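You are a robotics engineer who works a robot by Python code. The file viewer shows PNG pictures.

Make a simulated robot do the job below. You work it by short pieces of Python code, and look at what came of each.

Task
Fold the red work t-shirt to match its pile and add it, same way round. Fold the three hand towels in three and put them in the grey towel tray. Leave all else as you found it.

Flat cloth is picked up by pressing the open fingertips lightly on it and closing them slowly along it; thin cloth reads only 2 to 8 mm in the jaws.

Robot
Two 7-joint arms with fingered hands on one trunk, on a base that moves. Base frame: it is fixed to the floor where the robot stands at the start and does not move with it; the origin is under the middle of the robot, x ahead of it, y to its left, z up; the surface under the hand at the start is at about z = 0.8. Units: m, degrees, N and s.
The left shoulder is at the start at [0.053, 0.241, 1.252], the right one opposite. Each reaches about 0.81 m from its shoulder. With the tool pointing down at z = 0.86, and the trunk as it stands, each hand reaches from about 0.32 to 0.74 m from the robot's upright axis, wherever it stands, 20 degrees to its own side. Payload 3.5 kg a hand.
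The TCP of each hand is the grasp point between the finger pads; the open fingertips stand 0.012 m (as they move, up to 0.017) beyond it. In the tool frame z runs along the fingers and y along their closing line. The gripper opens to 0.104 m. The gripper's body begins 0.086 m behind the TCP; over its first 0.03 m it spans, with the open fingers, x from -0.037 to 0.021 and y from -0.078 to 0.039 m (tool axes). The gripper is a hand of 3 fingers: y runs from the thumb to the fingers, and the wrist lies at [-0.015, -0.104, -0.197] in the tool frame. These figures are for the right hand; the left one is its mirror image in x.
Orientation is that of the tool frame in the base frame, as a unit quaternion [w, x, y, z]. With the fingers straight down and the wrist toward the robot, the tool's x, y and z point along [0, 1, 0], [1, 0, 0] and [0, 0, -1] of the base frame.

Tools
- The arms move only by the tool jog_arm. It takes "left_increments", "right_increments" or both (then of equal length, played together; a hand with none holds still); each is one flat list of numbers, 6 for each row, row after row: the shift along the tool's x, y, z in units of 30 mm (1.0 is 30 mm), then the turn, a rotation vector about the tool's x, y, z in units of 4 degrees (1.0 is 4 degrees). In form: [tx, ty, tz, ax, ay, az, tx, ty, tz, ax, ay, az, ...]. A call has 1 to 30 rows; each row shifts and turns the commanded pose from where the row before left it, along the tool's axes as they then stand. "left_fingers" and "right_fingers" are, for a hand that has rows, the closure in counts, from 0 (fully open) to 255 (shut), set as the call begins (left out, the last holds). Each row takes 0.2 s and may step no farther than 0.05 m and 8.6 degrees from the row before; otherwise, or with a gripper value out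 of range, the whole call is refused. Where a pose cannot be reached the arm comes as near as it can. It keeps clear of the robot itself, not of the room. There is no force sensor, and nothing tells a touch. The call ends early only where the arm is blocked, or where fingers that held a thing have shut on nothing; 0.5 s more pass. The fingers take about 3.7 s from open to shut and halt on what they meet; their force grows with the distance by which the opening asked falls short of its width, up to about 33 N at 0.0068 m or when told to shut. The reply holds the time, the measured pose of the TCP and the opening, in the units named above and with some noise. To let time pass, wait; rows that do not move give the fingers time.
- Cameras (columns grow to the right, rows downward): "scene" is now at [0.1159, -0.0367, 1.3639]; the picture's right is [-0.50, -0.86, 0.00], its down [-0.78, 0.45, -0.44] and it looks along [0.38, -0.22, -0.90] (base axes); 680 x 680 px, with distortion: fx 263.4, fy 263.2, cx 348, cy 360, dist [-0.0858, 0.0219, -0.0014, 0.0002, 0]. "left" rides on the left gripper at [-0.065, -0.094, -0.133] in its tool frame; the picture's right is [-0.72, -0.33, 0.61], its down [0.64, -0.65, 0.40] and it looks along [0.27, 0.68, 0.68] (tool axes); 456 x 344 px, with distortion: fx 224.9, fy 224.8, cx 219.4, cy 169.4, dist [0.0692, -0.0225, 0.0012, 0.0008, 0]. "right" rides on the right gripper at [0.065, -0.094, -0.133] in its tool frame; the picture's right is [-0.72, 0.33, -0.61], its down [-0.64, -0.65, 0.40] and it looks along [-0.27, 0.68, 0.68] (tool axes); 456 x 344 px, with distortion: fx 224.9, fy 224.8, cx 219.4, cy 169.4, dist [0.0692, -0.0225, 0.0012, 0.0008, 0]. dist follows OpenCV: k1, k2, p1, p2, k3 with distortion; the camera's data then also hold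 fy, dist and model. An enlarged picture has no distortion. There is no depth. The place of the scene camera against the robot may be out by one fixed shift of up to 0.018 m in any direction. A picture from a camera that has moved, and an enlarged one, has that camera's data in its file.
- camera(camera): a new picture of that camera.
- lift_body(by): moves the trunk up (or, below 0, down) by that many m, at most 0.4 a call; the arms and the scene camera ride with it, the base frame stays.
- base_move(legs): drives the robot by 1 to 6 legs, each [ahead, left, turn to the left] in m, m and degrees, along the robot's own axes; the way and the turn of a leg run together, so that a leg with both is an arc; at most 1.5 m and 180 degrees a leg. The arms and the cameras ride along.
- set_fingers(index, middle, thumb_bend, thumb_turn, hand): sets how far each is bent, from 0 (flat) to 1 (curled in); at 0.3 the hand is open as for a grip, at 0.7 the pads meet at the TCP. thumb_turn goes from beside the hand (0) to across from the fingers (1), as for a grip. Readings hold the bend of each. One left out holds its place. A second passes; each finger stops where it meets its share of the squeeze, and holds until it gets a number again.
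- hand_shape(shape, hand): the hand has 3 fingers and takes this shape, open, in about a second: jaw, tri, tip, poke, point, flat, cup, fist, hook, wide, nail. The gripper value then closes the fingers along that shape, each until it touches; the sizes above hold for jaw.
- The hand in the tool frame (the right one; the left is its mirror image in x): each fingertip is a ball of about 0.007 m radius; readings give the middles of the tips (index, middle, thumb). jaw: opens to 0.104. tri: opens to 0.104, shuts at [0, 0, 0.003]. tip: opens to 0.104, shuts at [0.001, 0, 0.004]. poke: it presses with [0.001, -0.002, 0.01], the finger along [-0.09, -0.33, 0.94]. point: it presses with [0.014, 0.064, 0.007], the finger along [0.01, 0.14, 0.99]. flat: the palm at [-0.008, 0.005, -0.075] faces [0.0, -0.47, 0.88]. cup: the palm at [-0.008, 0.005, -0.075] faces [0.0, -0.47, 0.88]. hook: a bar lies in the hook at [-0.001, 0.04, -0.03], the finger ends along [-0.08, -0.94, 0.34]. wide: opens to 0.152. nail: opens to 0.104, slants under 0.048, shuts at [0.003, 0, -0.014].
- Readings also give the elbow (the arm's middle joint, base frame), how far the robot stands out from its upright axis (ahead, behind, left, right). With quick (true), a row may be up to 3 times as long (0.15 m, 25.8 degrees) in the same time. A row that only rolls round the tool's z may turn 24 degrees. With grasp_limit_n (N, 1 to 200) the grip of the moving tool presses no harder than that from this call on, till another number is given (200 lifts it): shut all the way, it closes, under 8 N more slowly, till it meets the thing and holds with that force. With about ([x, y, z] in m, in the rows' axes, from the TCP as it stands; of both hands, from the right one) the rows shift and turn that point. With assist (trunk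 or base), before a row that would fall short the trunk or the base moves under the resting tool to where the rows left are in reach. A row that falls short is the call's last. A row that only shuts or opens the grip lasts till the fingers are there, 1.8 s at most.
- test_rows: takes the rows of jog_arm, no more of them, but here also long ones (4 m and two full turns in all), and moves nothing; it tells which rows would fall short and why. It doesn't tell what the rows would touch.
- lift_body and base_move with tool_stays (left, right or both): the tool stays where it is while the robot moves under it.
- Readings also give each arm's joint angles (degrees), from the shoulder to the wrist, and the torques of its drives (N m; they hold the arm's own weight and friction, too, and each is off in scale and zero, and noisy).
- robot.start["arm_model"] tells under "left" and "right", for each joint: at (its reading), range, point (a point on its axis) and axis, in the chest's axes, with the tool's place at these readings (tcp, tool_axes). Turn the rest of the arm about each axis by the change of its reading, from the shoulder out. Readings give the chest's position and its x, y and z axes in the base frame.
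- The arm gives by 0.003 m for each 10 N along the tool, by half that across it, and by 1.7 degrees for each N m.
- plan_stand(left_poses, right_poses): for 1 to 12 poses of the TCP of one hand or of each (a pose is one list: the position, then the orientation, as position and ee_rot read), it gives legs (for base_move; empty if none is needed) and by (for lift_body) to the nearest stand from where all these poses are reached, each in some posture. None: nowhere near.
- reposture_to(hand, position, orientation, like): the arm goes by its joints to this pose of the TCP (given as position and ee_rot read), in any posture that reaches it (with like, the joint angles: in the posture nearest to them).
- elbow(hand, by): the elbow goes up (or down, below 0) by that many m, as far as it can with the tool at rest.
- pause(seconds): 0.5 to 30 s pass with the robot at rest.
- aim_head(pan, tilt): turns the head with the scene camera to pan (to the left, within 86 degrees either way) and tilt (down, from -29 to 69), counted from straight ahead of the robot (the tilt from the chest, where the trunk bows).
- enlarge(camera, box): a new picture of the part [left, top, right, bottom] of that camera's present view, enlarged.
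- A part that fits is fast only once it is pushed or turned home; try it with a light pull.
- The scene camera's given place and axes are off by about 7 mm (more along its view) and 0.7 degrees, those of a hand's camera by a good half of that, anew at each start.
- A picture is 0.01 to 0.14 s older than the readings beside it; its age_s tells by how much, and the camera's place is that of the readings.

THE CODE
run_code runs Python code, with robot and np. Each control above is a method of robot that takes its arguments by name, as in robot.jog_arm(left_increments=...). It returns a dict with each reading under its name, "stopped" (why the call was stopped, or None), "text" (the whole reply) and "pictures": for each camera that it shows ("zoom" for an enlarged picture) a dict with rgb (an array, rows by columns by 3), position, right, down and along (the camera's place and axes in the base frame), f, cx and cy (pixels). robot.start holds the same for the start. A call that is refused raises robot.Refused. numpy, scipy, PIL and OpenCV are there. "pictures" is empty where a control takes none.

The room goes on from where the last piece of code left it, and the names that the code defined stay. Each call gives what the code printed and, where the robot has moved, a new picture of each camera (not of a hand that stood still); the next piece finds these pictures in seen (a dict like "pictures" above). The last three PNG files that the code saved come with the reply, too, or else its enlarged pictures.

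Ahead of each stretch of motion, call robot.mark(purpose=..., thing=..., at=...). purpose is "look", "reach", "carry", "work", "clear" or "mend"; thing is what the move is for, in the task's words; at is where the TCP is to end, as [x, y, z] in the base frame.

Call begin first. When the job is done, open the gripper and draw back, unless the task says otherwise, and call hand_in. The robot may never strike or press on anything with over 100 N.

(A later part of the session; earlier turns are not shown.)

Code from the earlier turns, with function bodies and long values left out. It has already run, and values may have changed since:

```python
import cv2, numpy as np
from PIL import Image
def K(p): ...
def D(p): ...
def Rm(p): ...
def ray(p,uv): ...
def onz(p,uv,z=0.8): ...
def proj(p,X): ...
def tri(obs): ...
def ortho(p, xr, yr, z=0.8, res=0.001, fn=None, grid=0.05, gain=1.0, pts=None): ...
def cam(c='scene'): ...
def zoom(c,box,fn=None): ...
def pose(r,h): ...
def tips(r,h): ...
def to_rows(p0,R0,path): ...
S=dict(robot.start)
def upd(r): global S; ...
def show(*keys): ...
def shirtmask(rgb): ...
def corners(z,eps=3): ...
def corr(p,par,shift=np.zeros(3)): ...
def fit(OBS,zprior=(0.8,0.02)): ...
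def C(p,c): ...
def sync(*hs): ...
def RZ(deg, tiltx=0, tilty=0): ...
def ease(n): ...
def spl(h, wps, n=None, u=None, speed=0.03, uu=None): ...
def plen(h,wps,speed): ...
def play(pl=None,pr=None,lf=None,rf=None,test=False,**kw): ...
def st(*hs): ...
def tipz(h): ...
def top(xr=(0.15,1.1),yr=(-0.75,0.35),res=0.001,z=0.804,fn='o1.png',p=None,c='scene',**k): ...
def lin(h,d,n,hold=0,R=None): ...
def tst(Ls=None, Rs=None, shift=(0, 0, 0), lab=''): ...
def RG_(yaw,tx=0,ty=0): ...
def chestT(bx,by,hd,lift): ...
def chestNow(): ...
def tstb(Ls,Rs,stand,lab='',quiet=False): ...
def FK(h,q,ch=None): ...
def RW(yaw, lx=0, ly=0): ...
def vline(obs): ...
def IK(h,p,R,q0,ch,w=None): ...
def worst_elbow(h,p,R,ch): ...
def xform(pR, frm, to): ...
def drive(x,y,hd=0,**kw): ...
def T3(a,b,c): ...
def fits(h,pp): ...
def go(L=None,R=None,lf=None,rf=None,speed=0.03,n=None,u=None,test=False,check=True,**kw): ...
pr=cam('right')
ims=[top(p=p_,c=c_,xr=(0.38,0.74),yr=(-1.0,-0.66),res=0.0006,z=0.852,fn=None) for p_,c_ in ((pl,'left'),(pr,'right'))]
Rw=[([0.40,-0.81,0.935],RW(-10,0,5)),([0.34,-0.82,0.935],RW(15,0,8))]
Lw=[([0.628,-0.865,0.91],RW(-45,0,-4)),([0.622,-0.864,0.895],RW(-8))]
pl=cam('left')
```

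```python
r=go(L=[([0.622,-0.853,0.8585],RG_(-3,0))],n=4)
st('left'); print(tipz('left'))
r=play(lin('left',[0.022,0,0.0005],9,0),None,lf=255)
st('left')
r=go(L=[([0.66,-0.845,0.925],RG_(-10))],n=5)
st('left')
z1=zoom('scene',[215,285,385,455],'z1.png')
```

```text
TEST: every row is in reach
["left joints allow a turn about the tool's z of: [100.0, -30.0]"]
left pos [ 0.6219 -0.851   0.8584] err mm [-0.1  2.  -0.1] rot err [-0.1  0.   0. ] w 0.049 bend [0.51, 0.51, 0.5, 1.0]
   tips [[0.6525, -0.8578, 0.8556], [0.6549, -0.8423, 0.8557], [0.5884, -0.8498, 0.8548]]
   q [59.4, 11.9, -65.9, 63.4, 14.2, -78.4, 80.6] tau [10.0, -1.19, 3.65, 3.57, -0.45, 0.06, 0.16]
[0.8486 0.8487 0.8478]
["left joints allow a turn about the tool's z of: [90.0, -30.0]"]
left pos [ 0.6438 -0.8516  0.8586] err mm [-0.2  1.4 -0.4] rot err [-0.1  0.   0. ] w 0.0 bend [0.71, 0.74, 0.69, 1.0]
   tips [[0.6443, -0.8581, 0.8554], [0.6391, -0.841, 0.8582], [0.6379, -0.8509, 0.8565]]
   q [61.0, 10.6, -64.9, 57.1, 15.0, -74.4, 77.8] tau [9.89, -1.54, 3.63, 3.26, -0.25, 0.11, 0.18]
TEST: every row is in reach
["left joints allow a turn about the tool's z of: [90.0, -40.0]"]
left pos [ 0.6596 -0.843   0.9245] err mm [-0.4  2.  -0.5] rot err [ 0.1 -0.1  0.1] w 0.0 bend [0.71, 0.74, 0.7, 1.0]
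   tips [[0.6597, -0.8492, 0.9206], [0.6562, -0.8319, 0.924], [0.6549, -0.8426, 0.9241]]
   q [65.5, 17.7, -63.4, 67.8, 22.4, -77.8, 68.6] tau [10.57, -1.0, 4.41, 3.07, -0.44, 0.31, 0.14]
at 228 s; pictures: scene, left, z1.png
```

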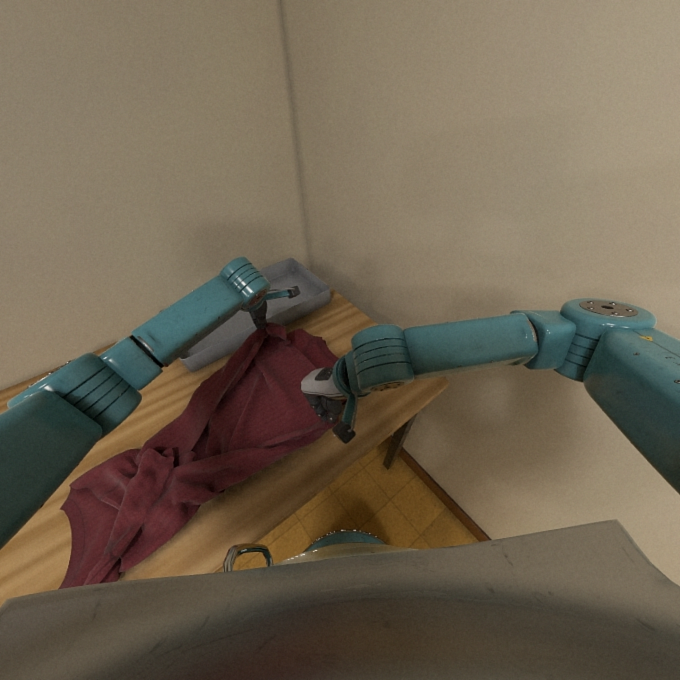

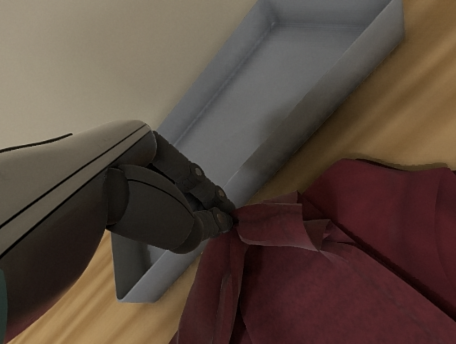

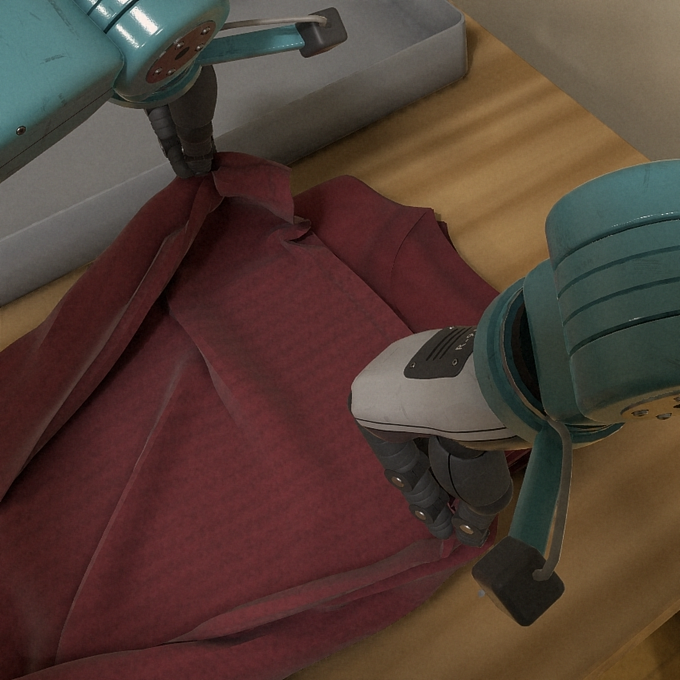

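```python
robot.mark(purpose='mend',thing='red work t-shirt, hang it straight by the hem',at=[0.74,-0.63,1.25])
Lw=[([0.715,-0.76,1.06],RW(-30,0,-12)),([0.742,-0.635,1.25],RW(-45,0,-30))]
Rw=[([0.33,-0.76,1.06],RW(25,0,8)),([0.34,-0.66,1.25],RW(35,0,5))]
go(L=Lw,R=Rw,n=16,test=True)
for yaw in (35,50,65):
  for ly in (0,-15,-30):
    for dy in (-0.635,-0.70):
      Rw=[([0.33,-0.78,1.06],RW(25,0,0)),([0.34,dy,1.25],RW(yaw,0,ly))]
      Lw=[([0.715,-0.78,1.06],RW(-30,0,-12)),([0.742,dy,1.25],RW(-45,0,-30))]
      print(yaw,ly,dy,end=' '); go(L=Lw,R=Rw,n=12,test=True)
```

```text
TEST: every row is in reach
35 0 -0.635 TEST: every row is in reach
35 0 -0.7 TEST: every row is in reach
35 -15 -0.635 TEST: every row is in reach
35 -15 -0.7 TEST: every row is in reach
35 -30 -0.635 TEST: right hand would fall short: row 8, 9, 10, 11, 12 (row 8: the arm would meet the robot's body; short by 0.034 m and 5.0 degrees; another posture of the arm reaches the last pose; with assist the robot looks for a place from which the rows are in reach)
35 -30 -0.7 TEST: every row is in reach
50 0 -0.635 TEST: every row is in reach
50 0 -0.7 TEST: every row is in reach
50 -15 -0.635 TEST: every row is in reach
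50 -15 -0.7 TEST: every row is in reach
50 -30 -0.635 TEST: every row is in reach
50 -30 -0.7 TEST: every row is in reach
65 0 -0.635 TEST: every row is in reach
65 0 -0.7 TEST: every row is in reach
65 -15 -0.635 TEST: every row is in reach
65 -15 -0.7 TEST: every row is in reach
65 -30 -0.635 TEST: every row is in reach
65 -30 -0.7 TEST: every row is in reach
at 228 s; pictures: scene
```

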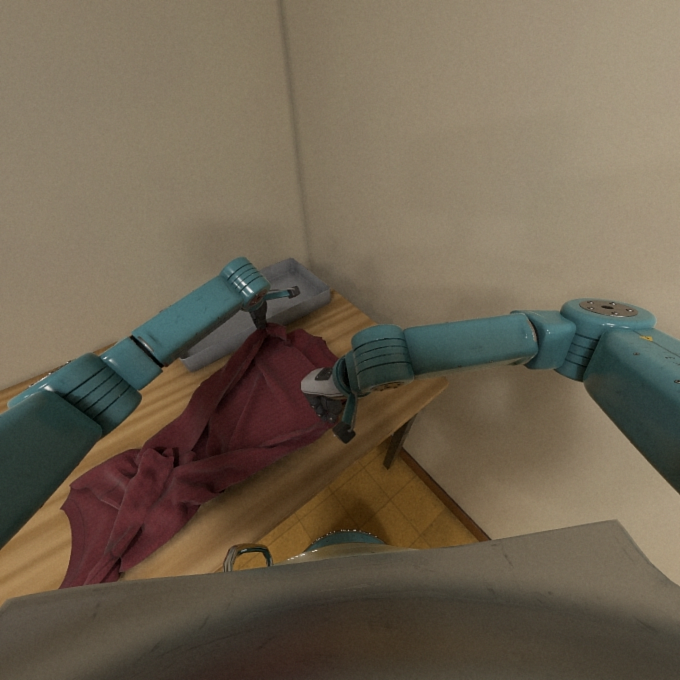

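```python
Lw=[([0.72,-0.77,1.06],RW(-30,0,-12)),([0.755,-0.635,1.25],RW(-45,0,-30))]
Rw=[([0.335,-0.77,1.06],RW(25,0,5)),([0.345,-0.65,1.25],RW(45,0,-5))]
r=go(L=Lw,R=Rw,n=16)
st()
```

```text
TEST: every row is in reach
["left joints allow a turn about the tool's z of: [100.0, -160.0]", "right joints allow a turn about the tool's z of: [30.0, -100.0]"]
left pos [ 0.7549 -0.6327  1.2492] err mm [-0.1  2.3 -0.8] rot err [ 0.2 -0.  -0.1] w 0.0 bend [0.71, 0.74, 0.7, 1.0]
   tips [[0.7529, -0.6389, 1.2447], [0.7588, -0.6221, 1.2504], [0.752, -0.6297, 1.247]]
   q [84.5, 61.5, -50.2, 98.0, 52.7, -68.6, 11.5] tau [8.76, 0.15, 5.86, 0.8, -0.37, 0.58, 0.13]
right pos [ 0.3449 -0.6483  1.2498] err mm [-0.1  1.7 -0.2] rot err [-0.1  0.2  0.2] w 0.0 bend [0.7, 0.7, 0.7, 1.0]
   tips [[0.3437, -0.6415, 1.2454], [0.3574, -0.655, 1.2452], [0.3385, -0.6547, 1.2446]]
   q [108.1, -1.3, -63.9, 108.1, 84.1, -76.9, 35.1] tau [7.52, 1.45, 6.65, -0.31, -0.3, 0.61, 0.05]
at 232 s; pictures: scene, right, left
```

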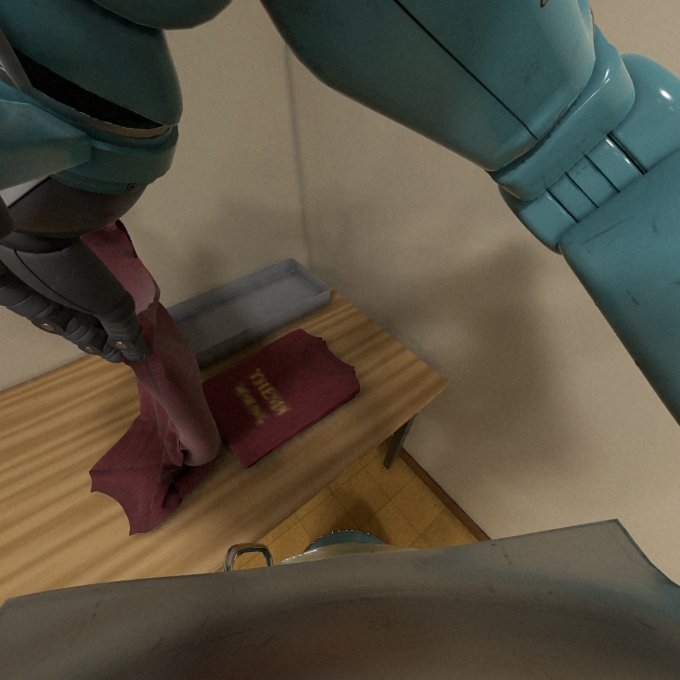

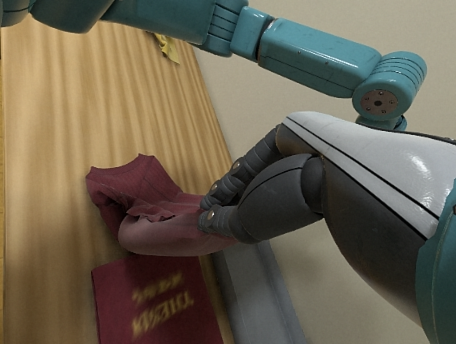

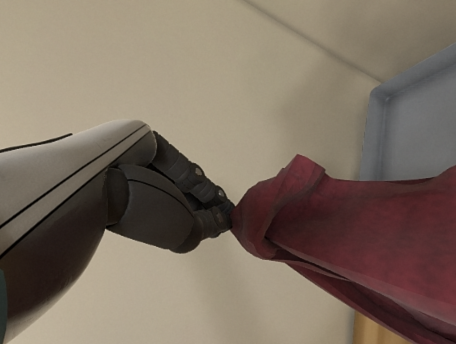

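```python
robot.mark(purpose='mend',thing='red work t-shirt, hang it straight by the hem',at=[0.755,-0.635,1.52])
r=upd(robot.lift_body(by=0.27)); sync(); show('chest position','chest axes','trunk travel left (down, up)')
```

```text
time_s 236.2
left_position [0.7549, -0.6324, 1.5181]
left_ee_rot [0.113, 0.89, 0.368, 0.244]
left_grip_width 0.0
right_position [0.3457, -0.6481, 1.5192]
right_ee_rot [0.048, 0.383, 0.922, 0.028]
right_grip_width 0.0
robot x, y, heading [0.0317, -0.6257, -33.4]
chest position [0.0313, -0.6288, 1.5238]
chest axes [[0.8351, -0.55, -0.0042], [0.55, 0.8352, -0.0001], [0.0035, -0.0022, 1.0]]
trunk travel left (down, up) [-0.62, 0.134]
at 236 s; pictures: scene, right, left
```

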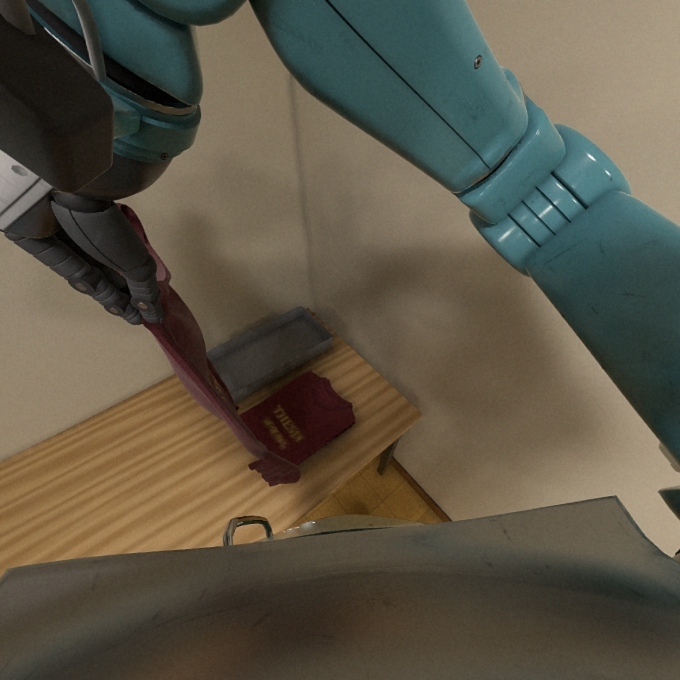

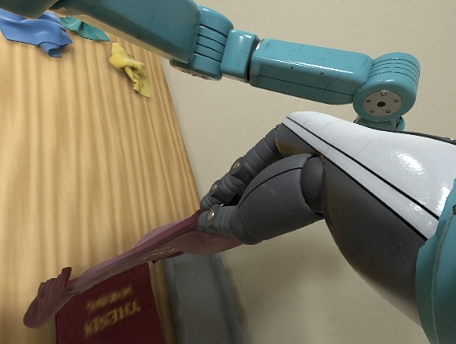

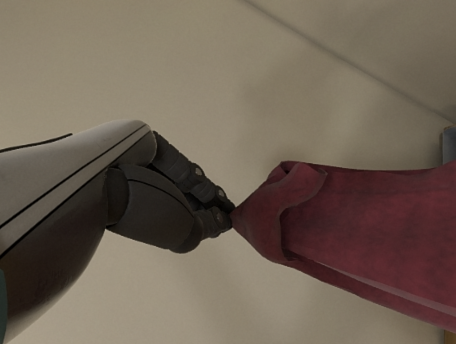

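```python
z1=zoom('scene',[190,385,320,505],'z1.png'); z2=zoom('right',[10,230,150,340],'z2.png'); z3=zoom('left',[220,120,400,290],'z3.png')
```

```text
at 239 s; pictures: z1.png, z2.png, z3.png
```

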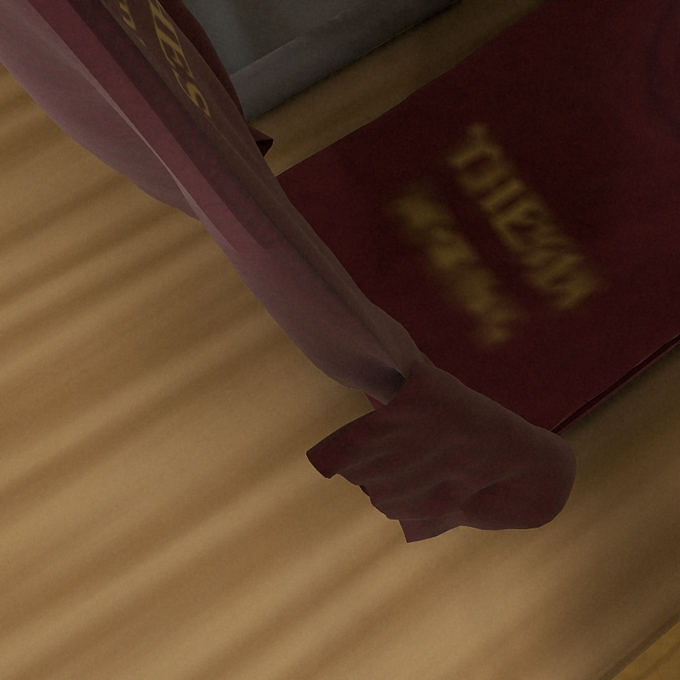

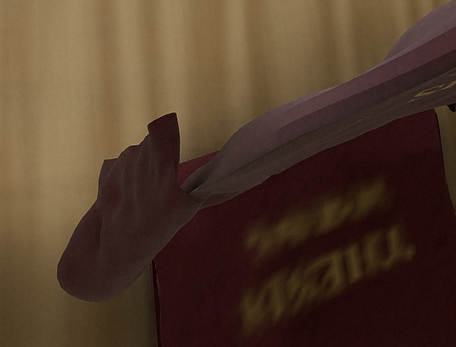

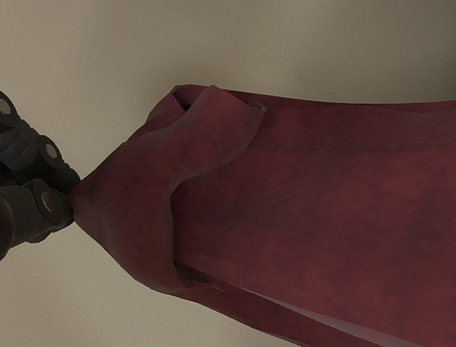

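```python
robot.mark(purpose='mend',thing='red work t-shirt, lay it flat again',at=[0.77,0.135,1.52])
r=drive(0.035,0.15,-33.4); show()
Lw=[([0.768,0.10,1.45],RW(-45,0,-28)),([0.772,-0.10,1.245],RW(-48,0,-25))]
Rw=[([0.356,0.095,1.45],RW(45,0,-5)),([0.358,-0.10,1.245],RW(45,0,-3))]
go(L=Lw,R=Rw,n=16,test=True)
```

```text
stand [0.042, 0.1598, -33.7]
time_s 243.6
left_position [0.7693, 0.1535, 1.5188]
left_ee_rot [0.115, 0.891, 0.366, 0.244]
left_grip_width 0.0
right_position [0.3601, 0.139, 1.5192]
right_ee_rot [0.046, 0.384, 0.922, 0.027]
right_grip_width 0.0
robot x, y, heading [0.042, 0.1598, -33.7]
TEST: every row is in reach
at 244 s; pictures: scene, right, left
```

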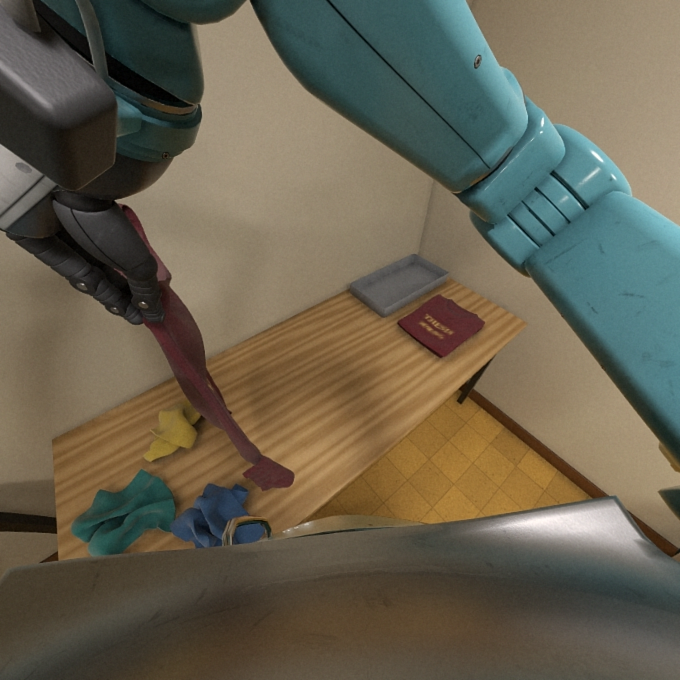

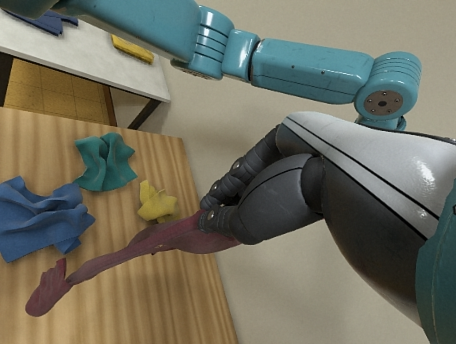

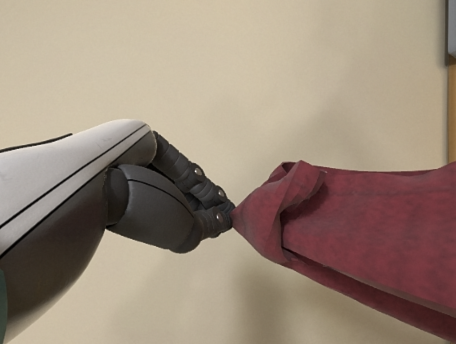

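```python
z1=zoom('scene',[190,385,320,515],'z1.png'); z2=zoom('right',[10,230,150,340],'z2.png')
ps=C(cam(),'scene'); pr=C(cam('right'),'right')
print(tri([(ps,(294,480)),(pr,(30,314))]),tri([(ps,(243,474)),(pr,(65,258))]),tri([(ps,(263,457)),(pr,(70,281))]))
for dx in (0.02,0.04):
    Lw=[([0.77+dx,0.12,1.46],RW(-45,0,-32)),([0.772+dx,-0.08,1.25],RW(-48,0,-35))]
    Rw=[([0.358+dx,0.115,1.46],RW(45,0,-5)),([0.358+dx,-0.08,1.25],RW(45,0,-3))]
    go(L=Lw,R=Rw,n=16,test=True)
```

```text
(array([0.338 , 0.1058, 0.9611]), [np.float64(0.0028014770370129722), np.float64(0.0028014770370129935)]) (array([0.3654, 0.181 , 1.1108]), [np.float64(0.002033208713881031), np.float64(0.0020332087138810353)]) (array([0.3691, 0.1351, 1.1159]), [np.float64(0.005620326329953356), np.float64(0.00562032632995338)])
TEST: every row is in reach
TEST: every row is in reach
at 247 s; pictures: scene, z1.png, z2.png
```

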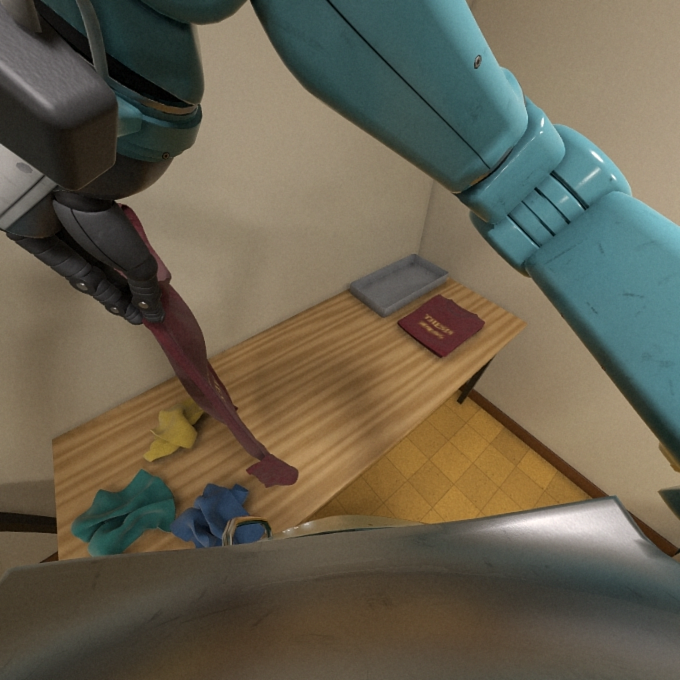

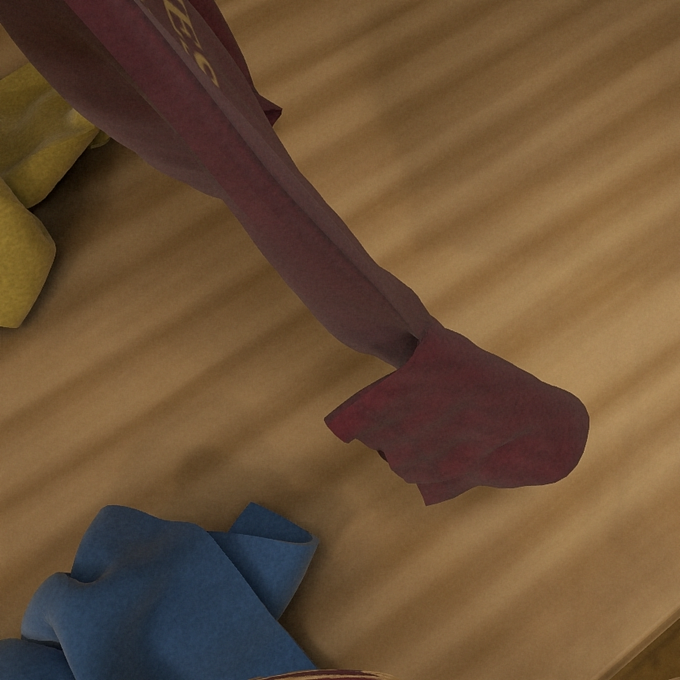

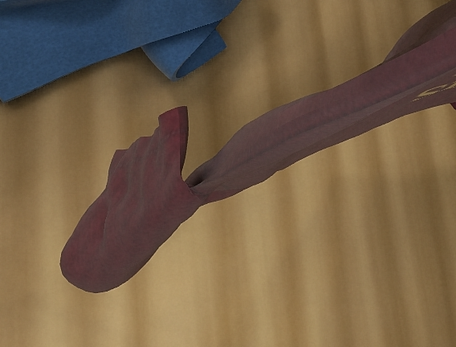

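```python
Lw=[([0.785,0.11,1.48],RW(-45,0,-30)),([0.787,-0.10,1.27],RW(-48,0,-35))]
Rw=[([0.373,0.105,1.48],RW(45,0,-5)),([0.373,-0.10,1.27],RW(45,0,-3))]
r=go(L=Lw,R=Rw,n=18)
st()
z1=zoom('scene',[170,340,380,540],'z1.png')
```

```text
TEST: every row is in reach
["left joints allow a turn about the tool's z of: [10.0, -20.0]", "right joints allow a turn about the tool's z of: [170.0, -160.0]"]
left pos [ 0.7872 -0.1014  1.2702] err mm [ 0.2 -1.4  0.2] rot err [0.1 0.  0.1] w 0.0 bend [0.71, 0.74, 0.7, 1.0]
   tips [[0.7858, -0.1068, 1.2643], [0.7917, -0.0896, 1.2716], [0.7865, -0.0977, 1.2683]]
   q [66.8, 5.6, -47.9, 32.7, 4.0, -31.1, 18.0] tau [12.12, -0.74, 2.66, 4.34, -0.06, 0.51, 0.13]
right pos [ 0.3739 -0.1015  1.2691] err mm [ 0.9 -1.5 -0.9] rot err [-0.  -0.1 -0.2] w 0.0 bend [0.7, 0.7, 0.7, 1.0]
   tips [[0.3726, -0.0947, 1.2647], [0.3863, -0.1082, 1.2642], [0.3673, -0.1079, 1.2641]]
   q [64.5, 34.5, -68.7, 105.5, 79.2, -61.1, -15.7] tau [10.14, -0.03, 7.0, 2.51, 0.15, 0.47, 0.06]
at 251 s; pictures: scene, right, left, z1.png
```

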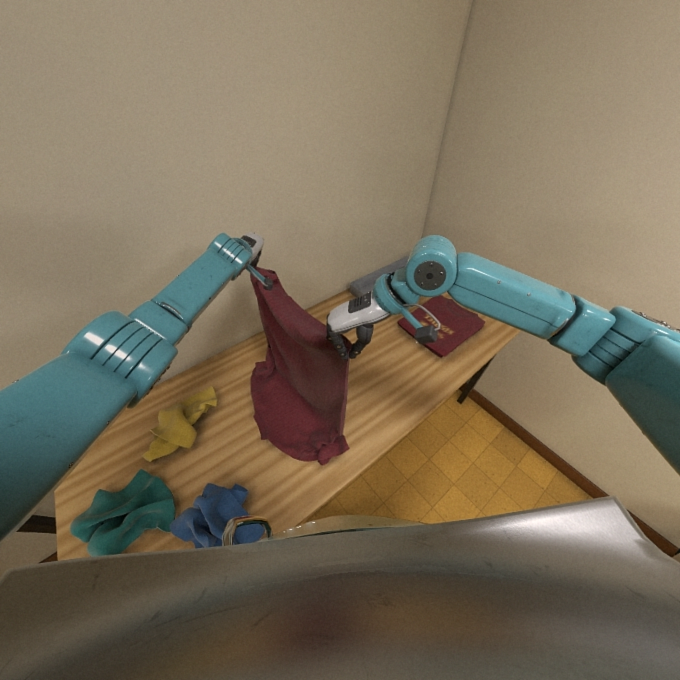

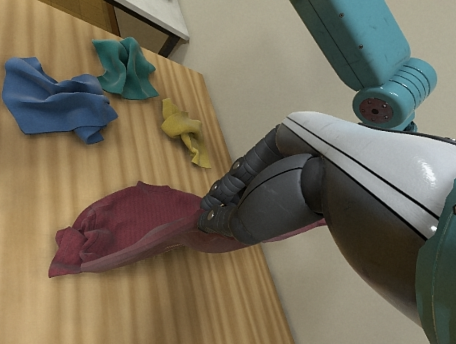

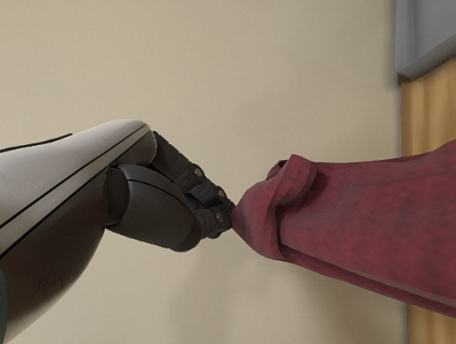

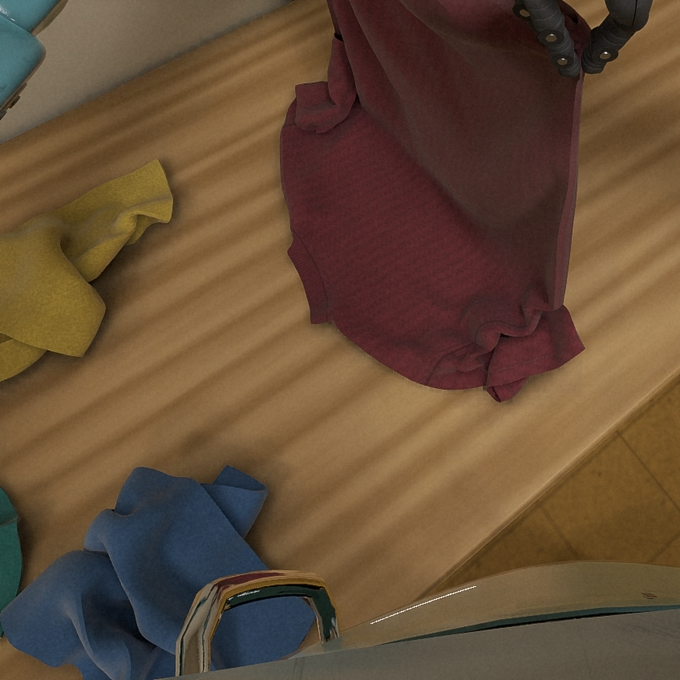

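```python
bx,by,bh=S['robot x, y, heading']
r=upd(robot.lift_body(by=-0.30,tool_stays='both')); sync()
r=drive(0.04,-0.095,bh,tool_stays='both'); show()
Lw=[([0.787,-0.345,1.015],RW(-48,0,-30))]; Rw=[([0.373,-0.345,1.015],RW(45,0,0))]
r=go(L=Lw,R=Rw,n=16)
z1=zoom('scene',[60,300,400,560],'z1.png')
```

```text
stand [0.0448, -0.0917, -34.0]
time_s 263.6
left_position [0.7894, -0.1068, 1.269]
left_ee_rot [0.119, 0.89, 0.336, 0.285]
left_grip_width 0.0
right_position [0.3762, -0.1047, 1.2692]
right_ee_rot [0.03, 0.383, 0.923, 0.022]
right_grip_width 0.0
robot x, y, heading [0.0448, -0.0917, -34.0]
TEST: every row is in reach
["left joints allow a turn about the tool's z of: [50.0, -70.0]", "right joints allow a turn about the tool's z of: [160.0, -170.0]"]
at 268 s; pictures: scene, right, left, z1.png
```

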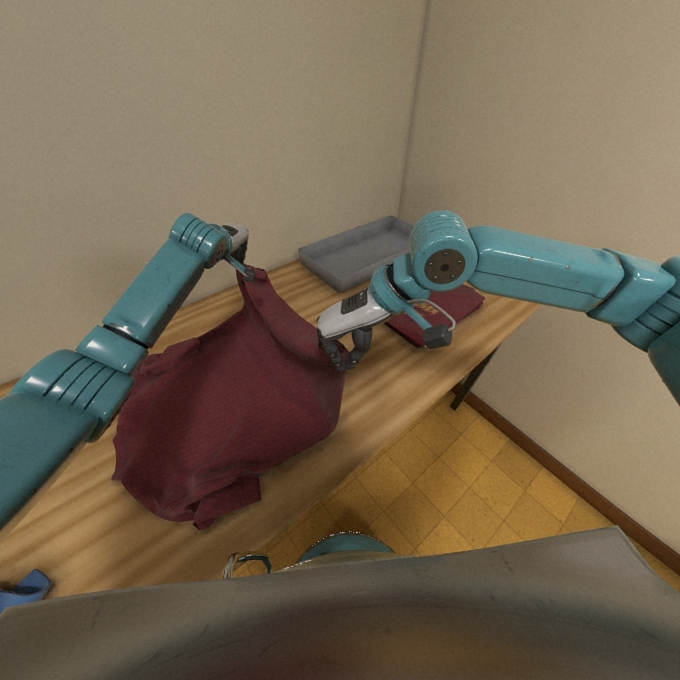

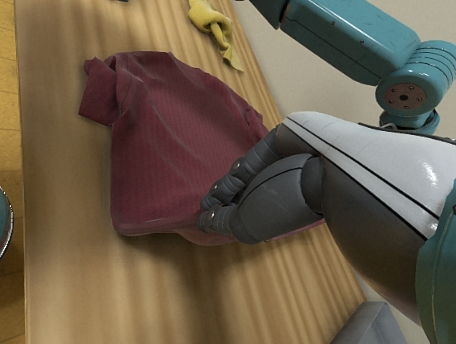

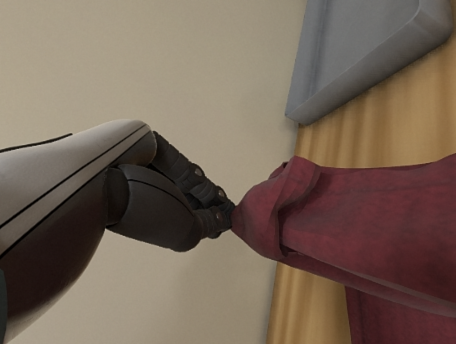

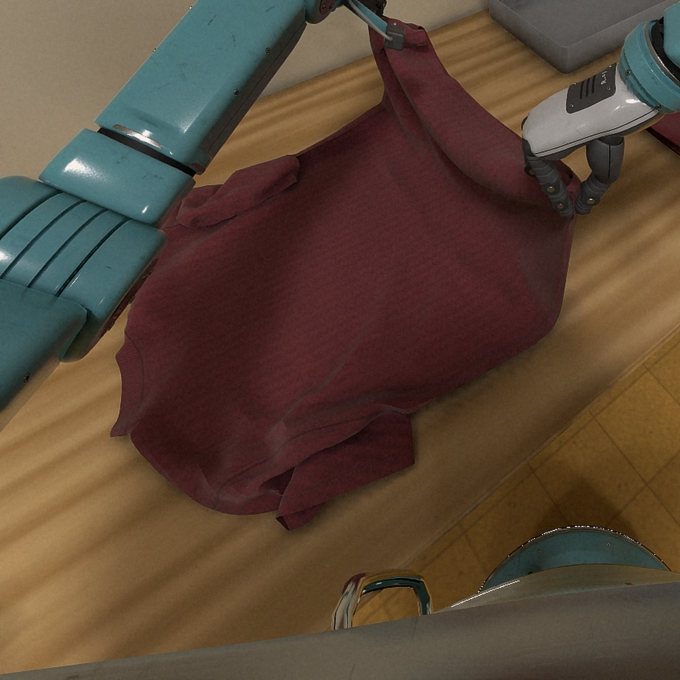

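```python
bx,by,bh=S['robot x, y, heading']
r=drive(0.035,-0.345,bh,tool_stays='both')
r=upd(robot.lift_body(by=-0.09,tool_stays='both')); sync(); show('chest position')
pr=cam('right')
top(p=pr,c='right',xr=(0.25,1.0),yr=(-0.6,0.2),res=0.001,z=0.805)
Lw=[([0.795,-0.53,0.825],RW(-50,0,-18))]; Rw=[([0.345,-0.53,0.825],RW(50,0,0))]
go(L=Lw,R=Rw,n=12,test=True)
```

```text
stand [0.0424, -0.3482, -33.5]
time_s 276.2
left_position [0.7889, -0.3355, 1.0162]
left_ee_rot [0.104, 0.899, 0.347, 0.246]
left_grip_width 0.0
right_position [0.3749, -0.3396, 1.0151]
right_ee_rot [0.004, 0.38, 0.925, 0.01]
right_grip_width 0.0
robot x, y, heading [0.0424, -0.3482, -33.5]
chest position [0.0965, -0.3852, 1.133]
TEST: every row is in reach
at 277 s; pictures: scene, right, left, o1.png
```

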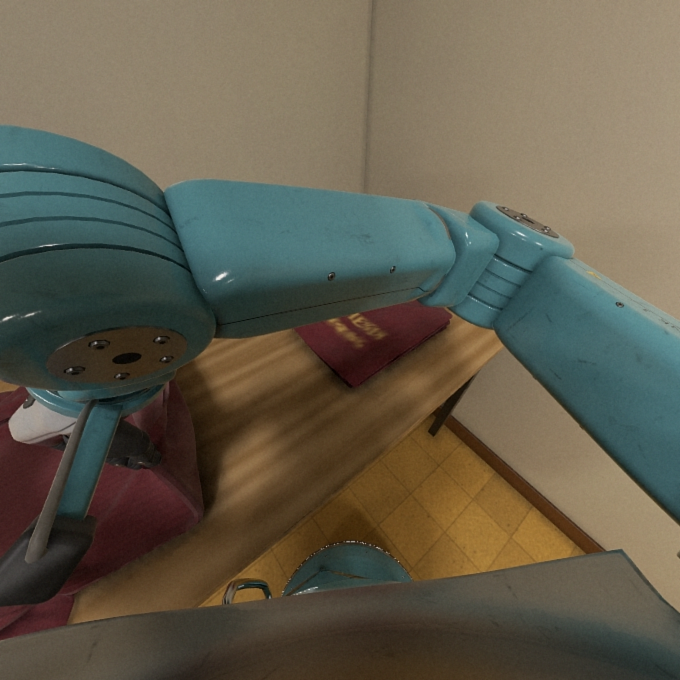

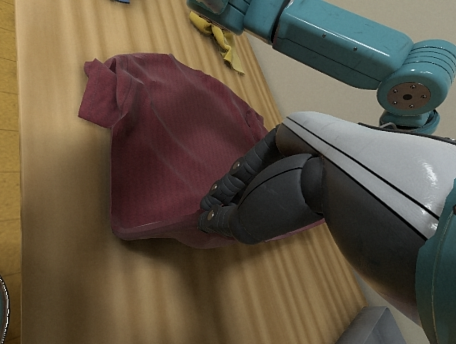

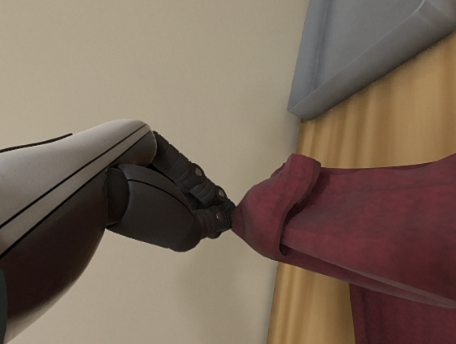

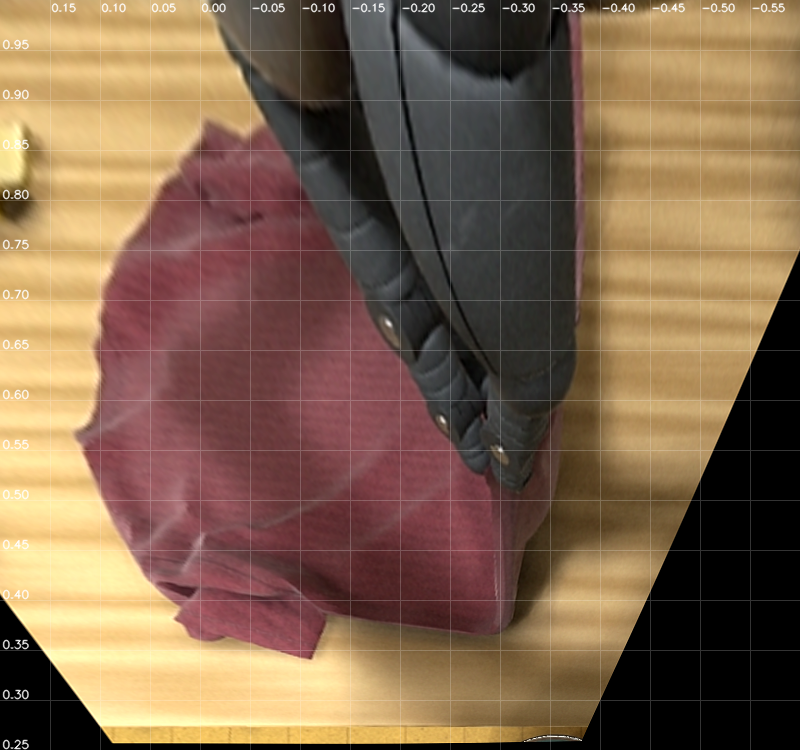

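```python
Lw=[([0.805,-0.525,0.823],RW(-50,0,-18))]; Rw=[([0.365,-0.53,0.823],RW(50,0,0))]
r=go(L=Lw,R=Rw,n=13)
st()
Image.fromarray(np.hstack([cam('left')['rgb'],cam('right')['rgb']])).save('z2.png')
za=zoom('scene',[60,300,420,600],'z1.png')
top(p=za,xr=(0.25,1.0),yr=(-0.7,0.2),res=0.001,z=0.805)
```

```text
TEST: every row is in reach
["left joints allow a turn about the tool's z of: [40.0, -90.0]", "right joints allow a turn about the tool's z of: [140.0, -190.0]"]
left pos [ 0.8051 -0.5262  0.8231] err mm [ 0.1 -1.2  0.1] rot err [-0.4  0.2  0.1] w 0.0 bend [0.71, 0.73, 0.71, 1.0]
   tips [[0.8019, -0.5315, 0.8179], [0.8102, -0.5146, 0.8232], [0.804, -0.5225, 0.8215]]
   q [62.1, 26.6, -39.8, 64.6, 29.9, -47.7, 2.7] tau [10.77, 1.19, 3.7, 3.85, -0.05, 0.62, 0.14]
right pos [ 0.3649 -0.5303  0.8219] err mm [-0.1 -0.3 -1.1] rot err [-0.1 -0.   0.2] w 0.0 bend [0.7, 0.7, 0.7, 1.0]
   tips [[0.3628, -0.5236, 0.8176], [0.3778, -0.5347, 0.8156], [0.3586, -0.5373, 0.8172]]
   q [84.6, 28.9, -95.4, 118.7, 64.0, -47.4, 11.0] tau [8.48, -0.06, 6.37, 1.98, -0.02, 0.41, -0.01]
at 280 s; pictures: scene, right, left, z2.png, z1.png, o1.png
```

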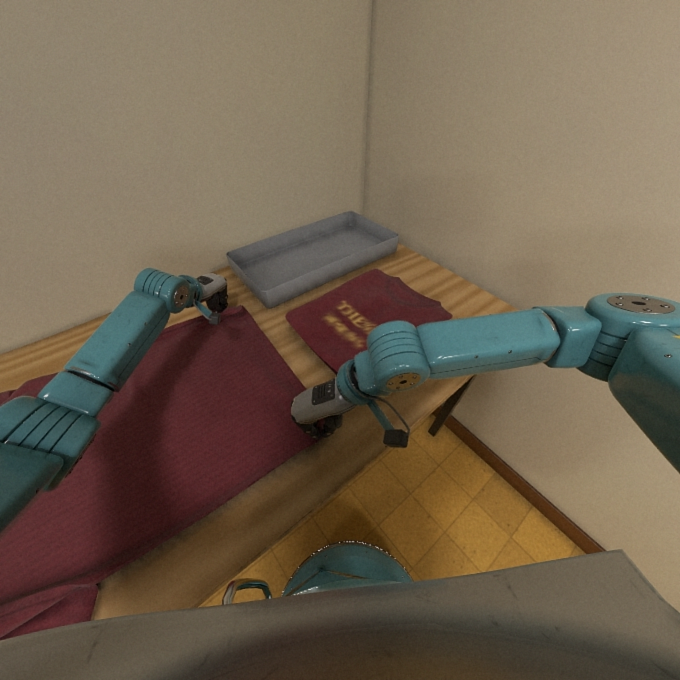

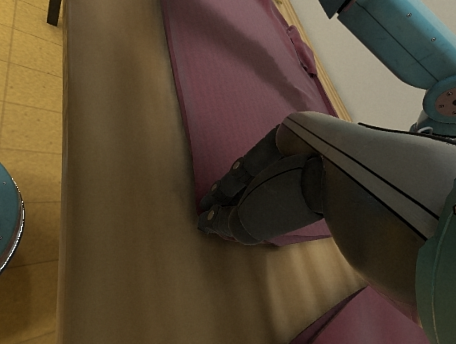

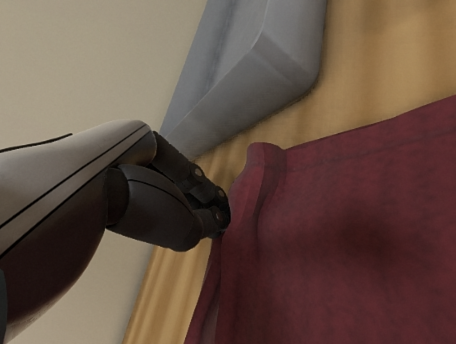

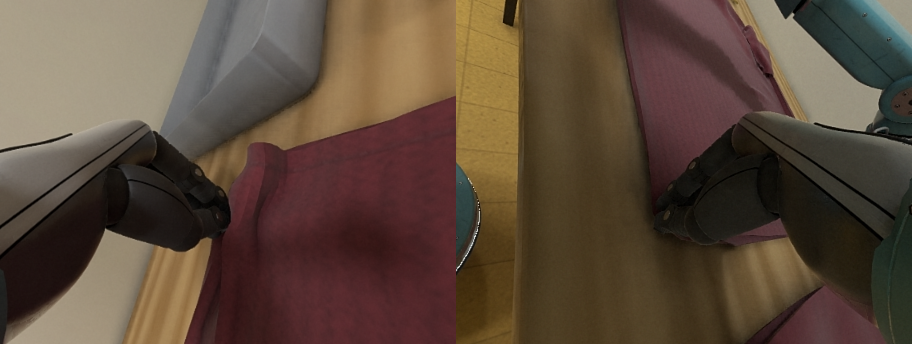

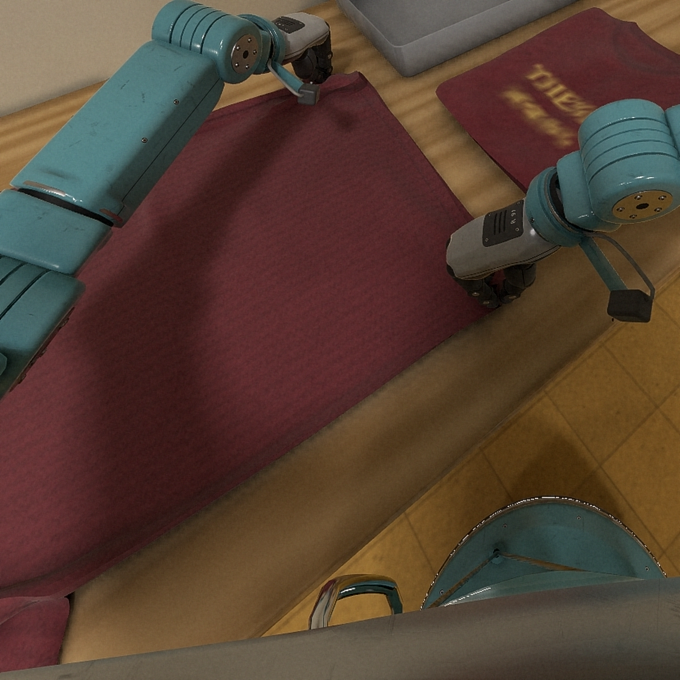

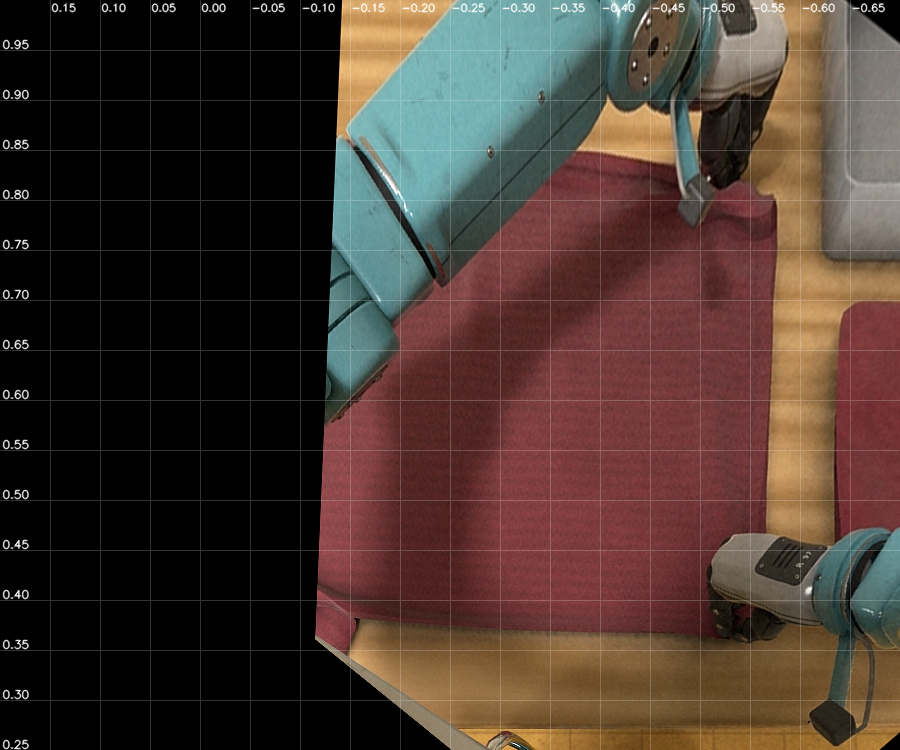

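```python
robot.mark(purpose='mend',thing='red work t-shirt, let go of the far hem corner',at=[0.84,-0.53,0.83])
r=go(L=[([0.812,-0.53,0.823],RW(-45,0,-18))],n=5,lf=170)
r=go(L=[([0.845,-0.535,0.826],RW(-35,0,-24)),([0.84,-0.52,0.88],RW(-30,0,-22)),([0.60,-0.20,0.97],RW(-35))],n=18,u=[0,0.15,0.33,1])
r=upd(robot.lift_body(by=0.12,tool_stays='both')); sync()
r=drive(-0.10,-0.27,0,tool_stays='right'); show()
za=zoom('scene',[150,250,490,500],'z1.png')
top(p=za,xr=(0.25,1.0),yr=(-0.7,0.2),res=0.001,z=0.805)
```

```text
TEST: every row is in reach
["left joints allow a turn about the tool's z of: [40.0, -80.0]"]
TEST: every row is in reach
["left joints allow a turn about the tool's z of: [120.0, -60.0]"]
stand [-0.1021, -0.2706, 0.6]
time_s 293.6
left_position [0.2808, 0.1655, 0.9694]
left_ee_rot [0.009, 0.714, 0.7, 0.009]
left_grip_width 0.0331
right_position [0.3679, -0.5272, 0.8224]
right_ee_rot [0.003, 0.338, 0.941, 0.014]
right_grip_width 0.0
robot x, y, heading [-0.1021, -0.2706, 0.6]
at 294 s; pictures: scene, right, left, z1.png, o1.png
```

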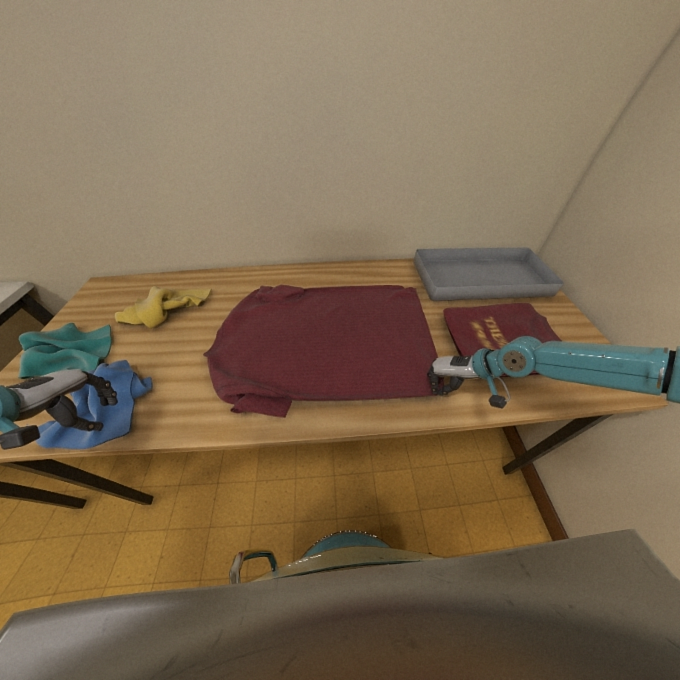

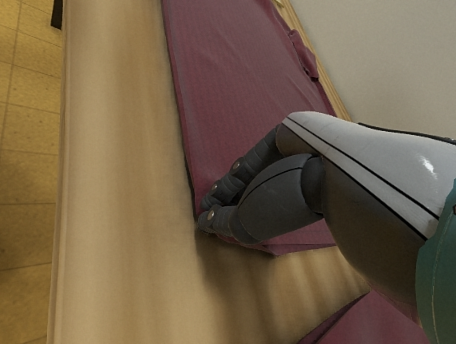

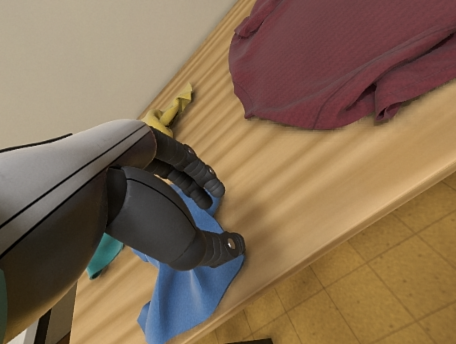

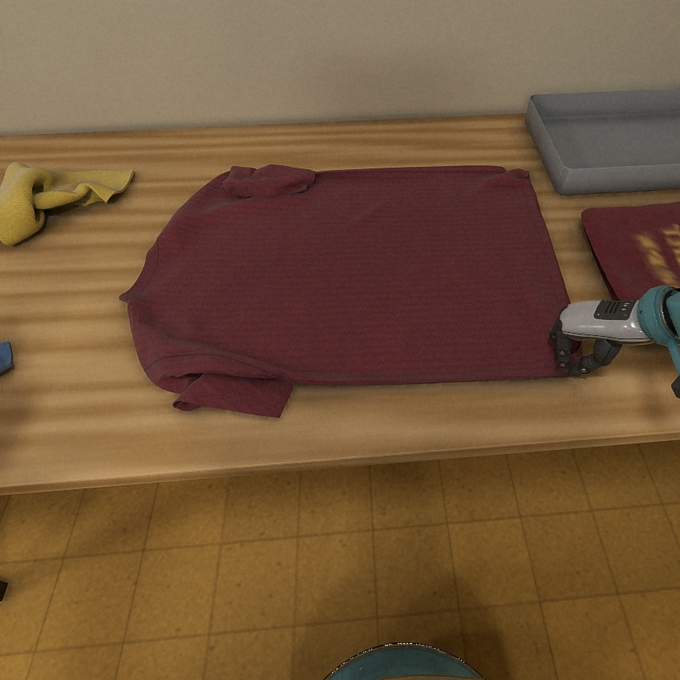

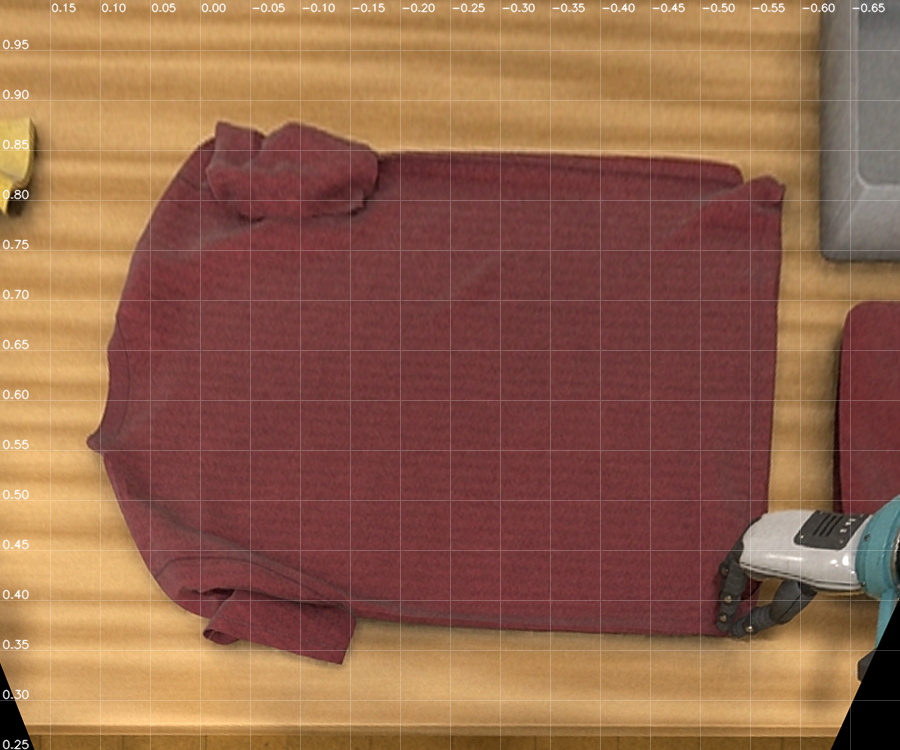

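```python
robot.mark(purpose='reach',thing='red work t-shirt, near sleeve',at=[0.365,-0.04,0.86])
r=go(L=[([0.33,0.03,0.92],RG_(0)),([0.362,-0.04,0.865],RG_(0))],lf=165,n=10)
pl=cam('left'); z1=zoom('left',[170,90,400,330],'z1.png')
top(p=pl,c='left',xr=(0.28,0.55),yr=(-0.2,0.12),res=0.0005,z=0.81,pts=list(tips(S,'left')))
```

```text
TEST: every row is in reach
["left joints allow a turn about the tool's z of: [210.0, -80.0]"]
at 296 s; pictures: scene, left, z1.png, o1.png
```

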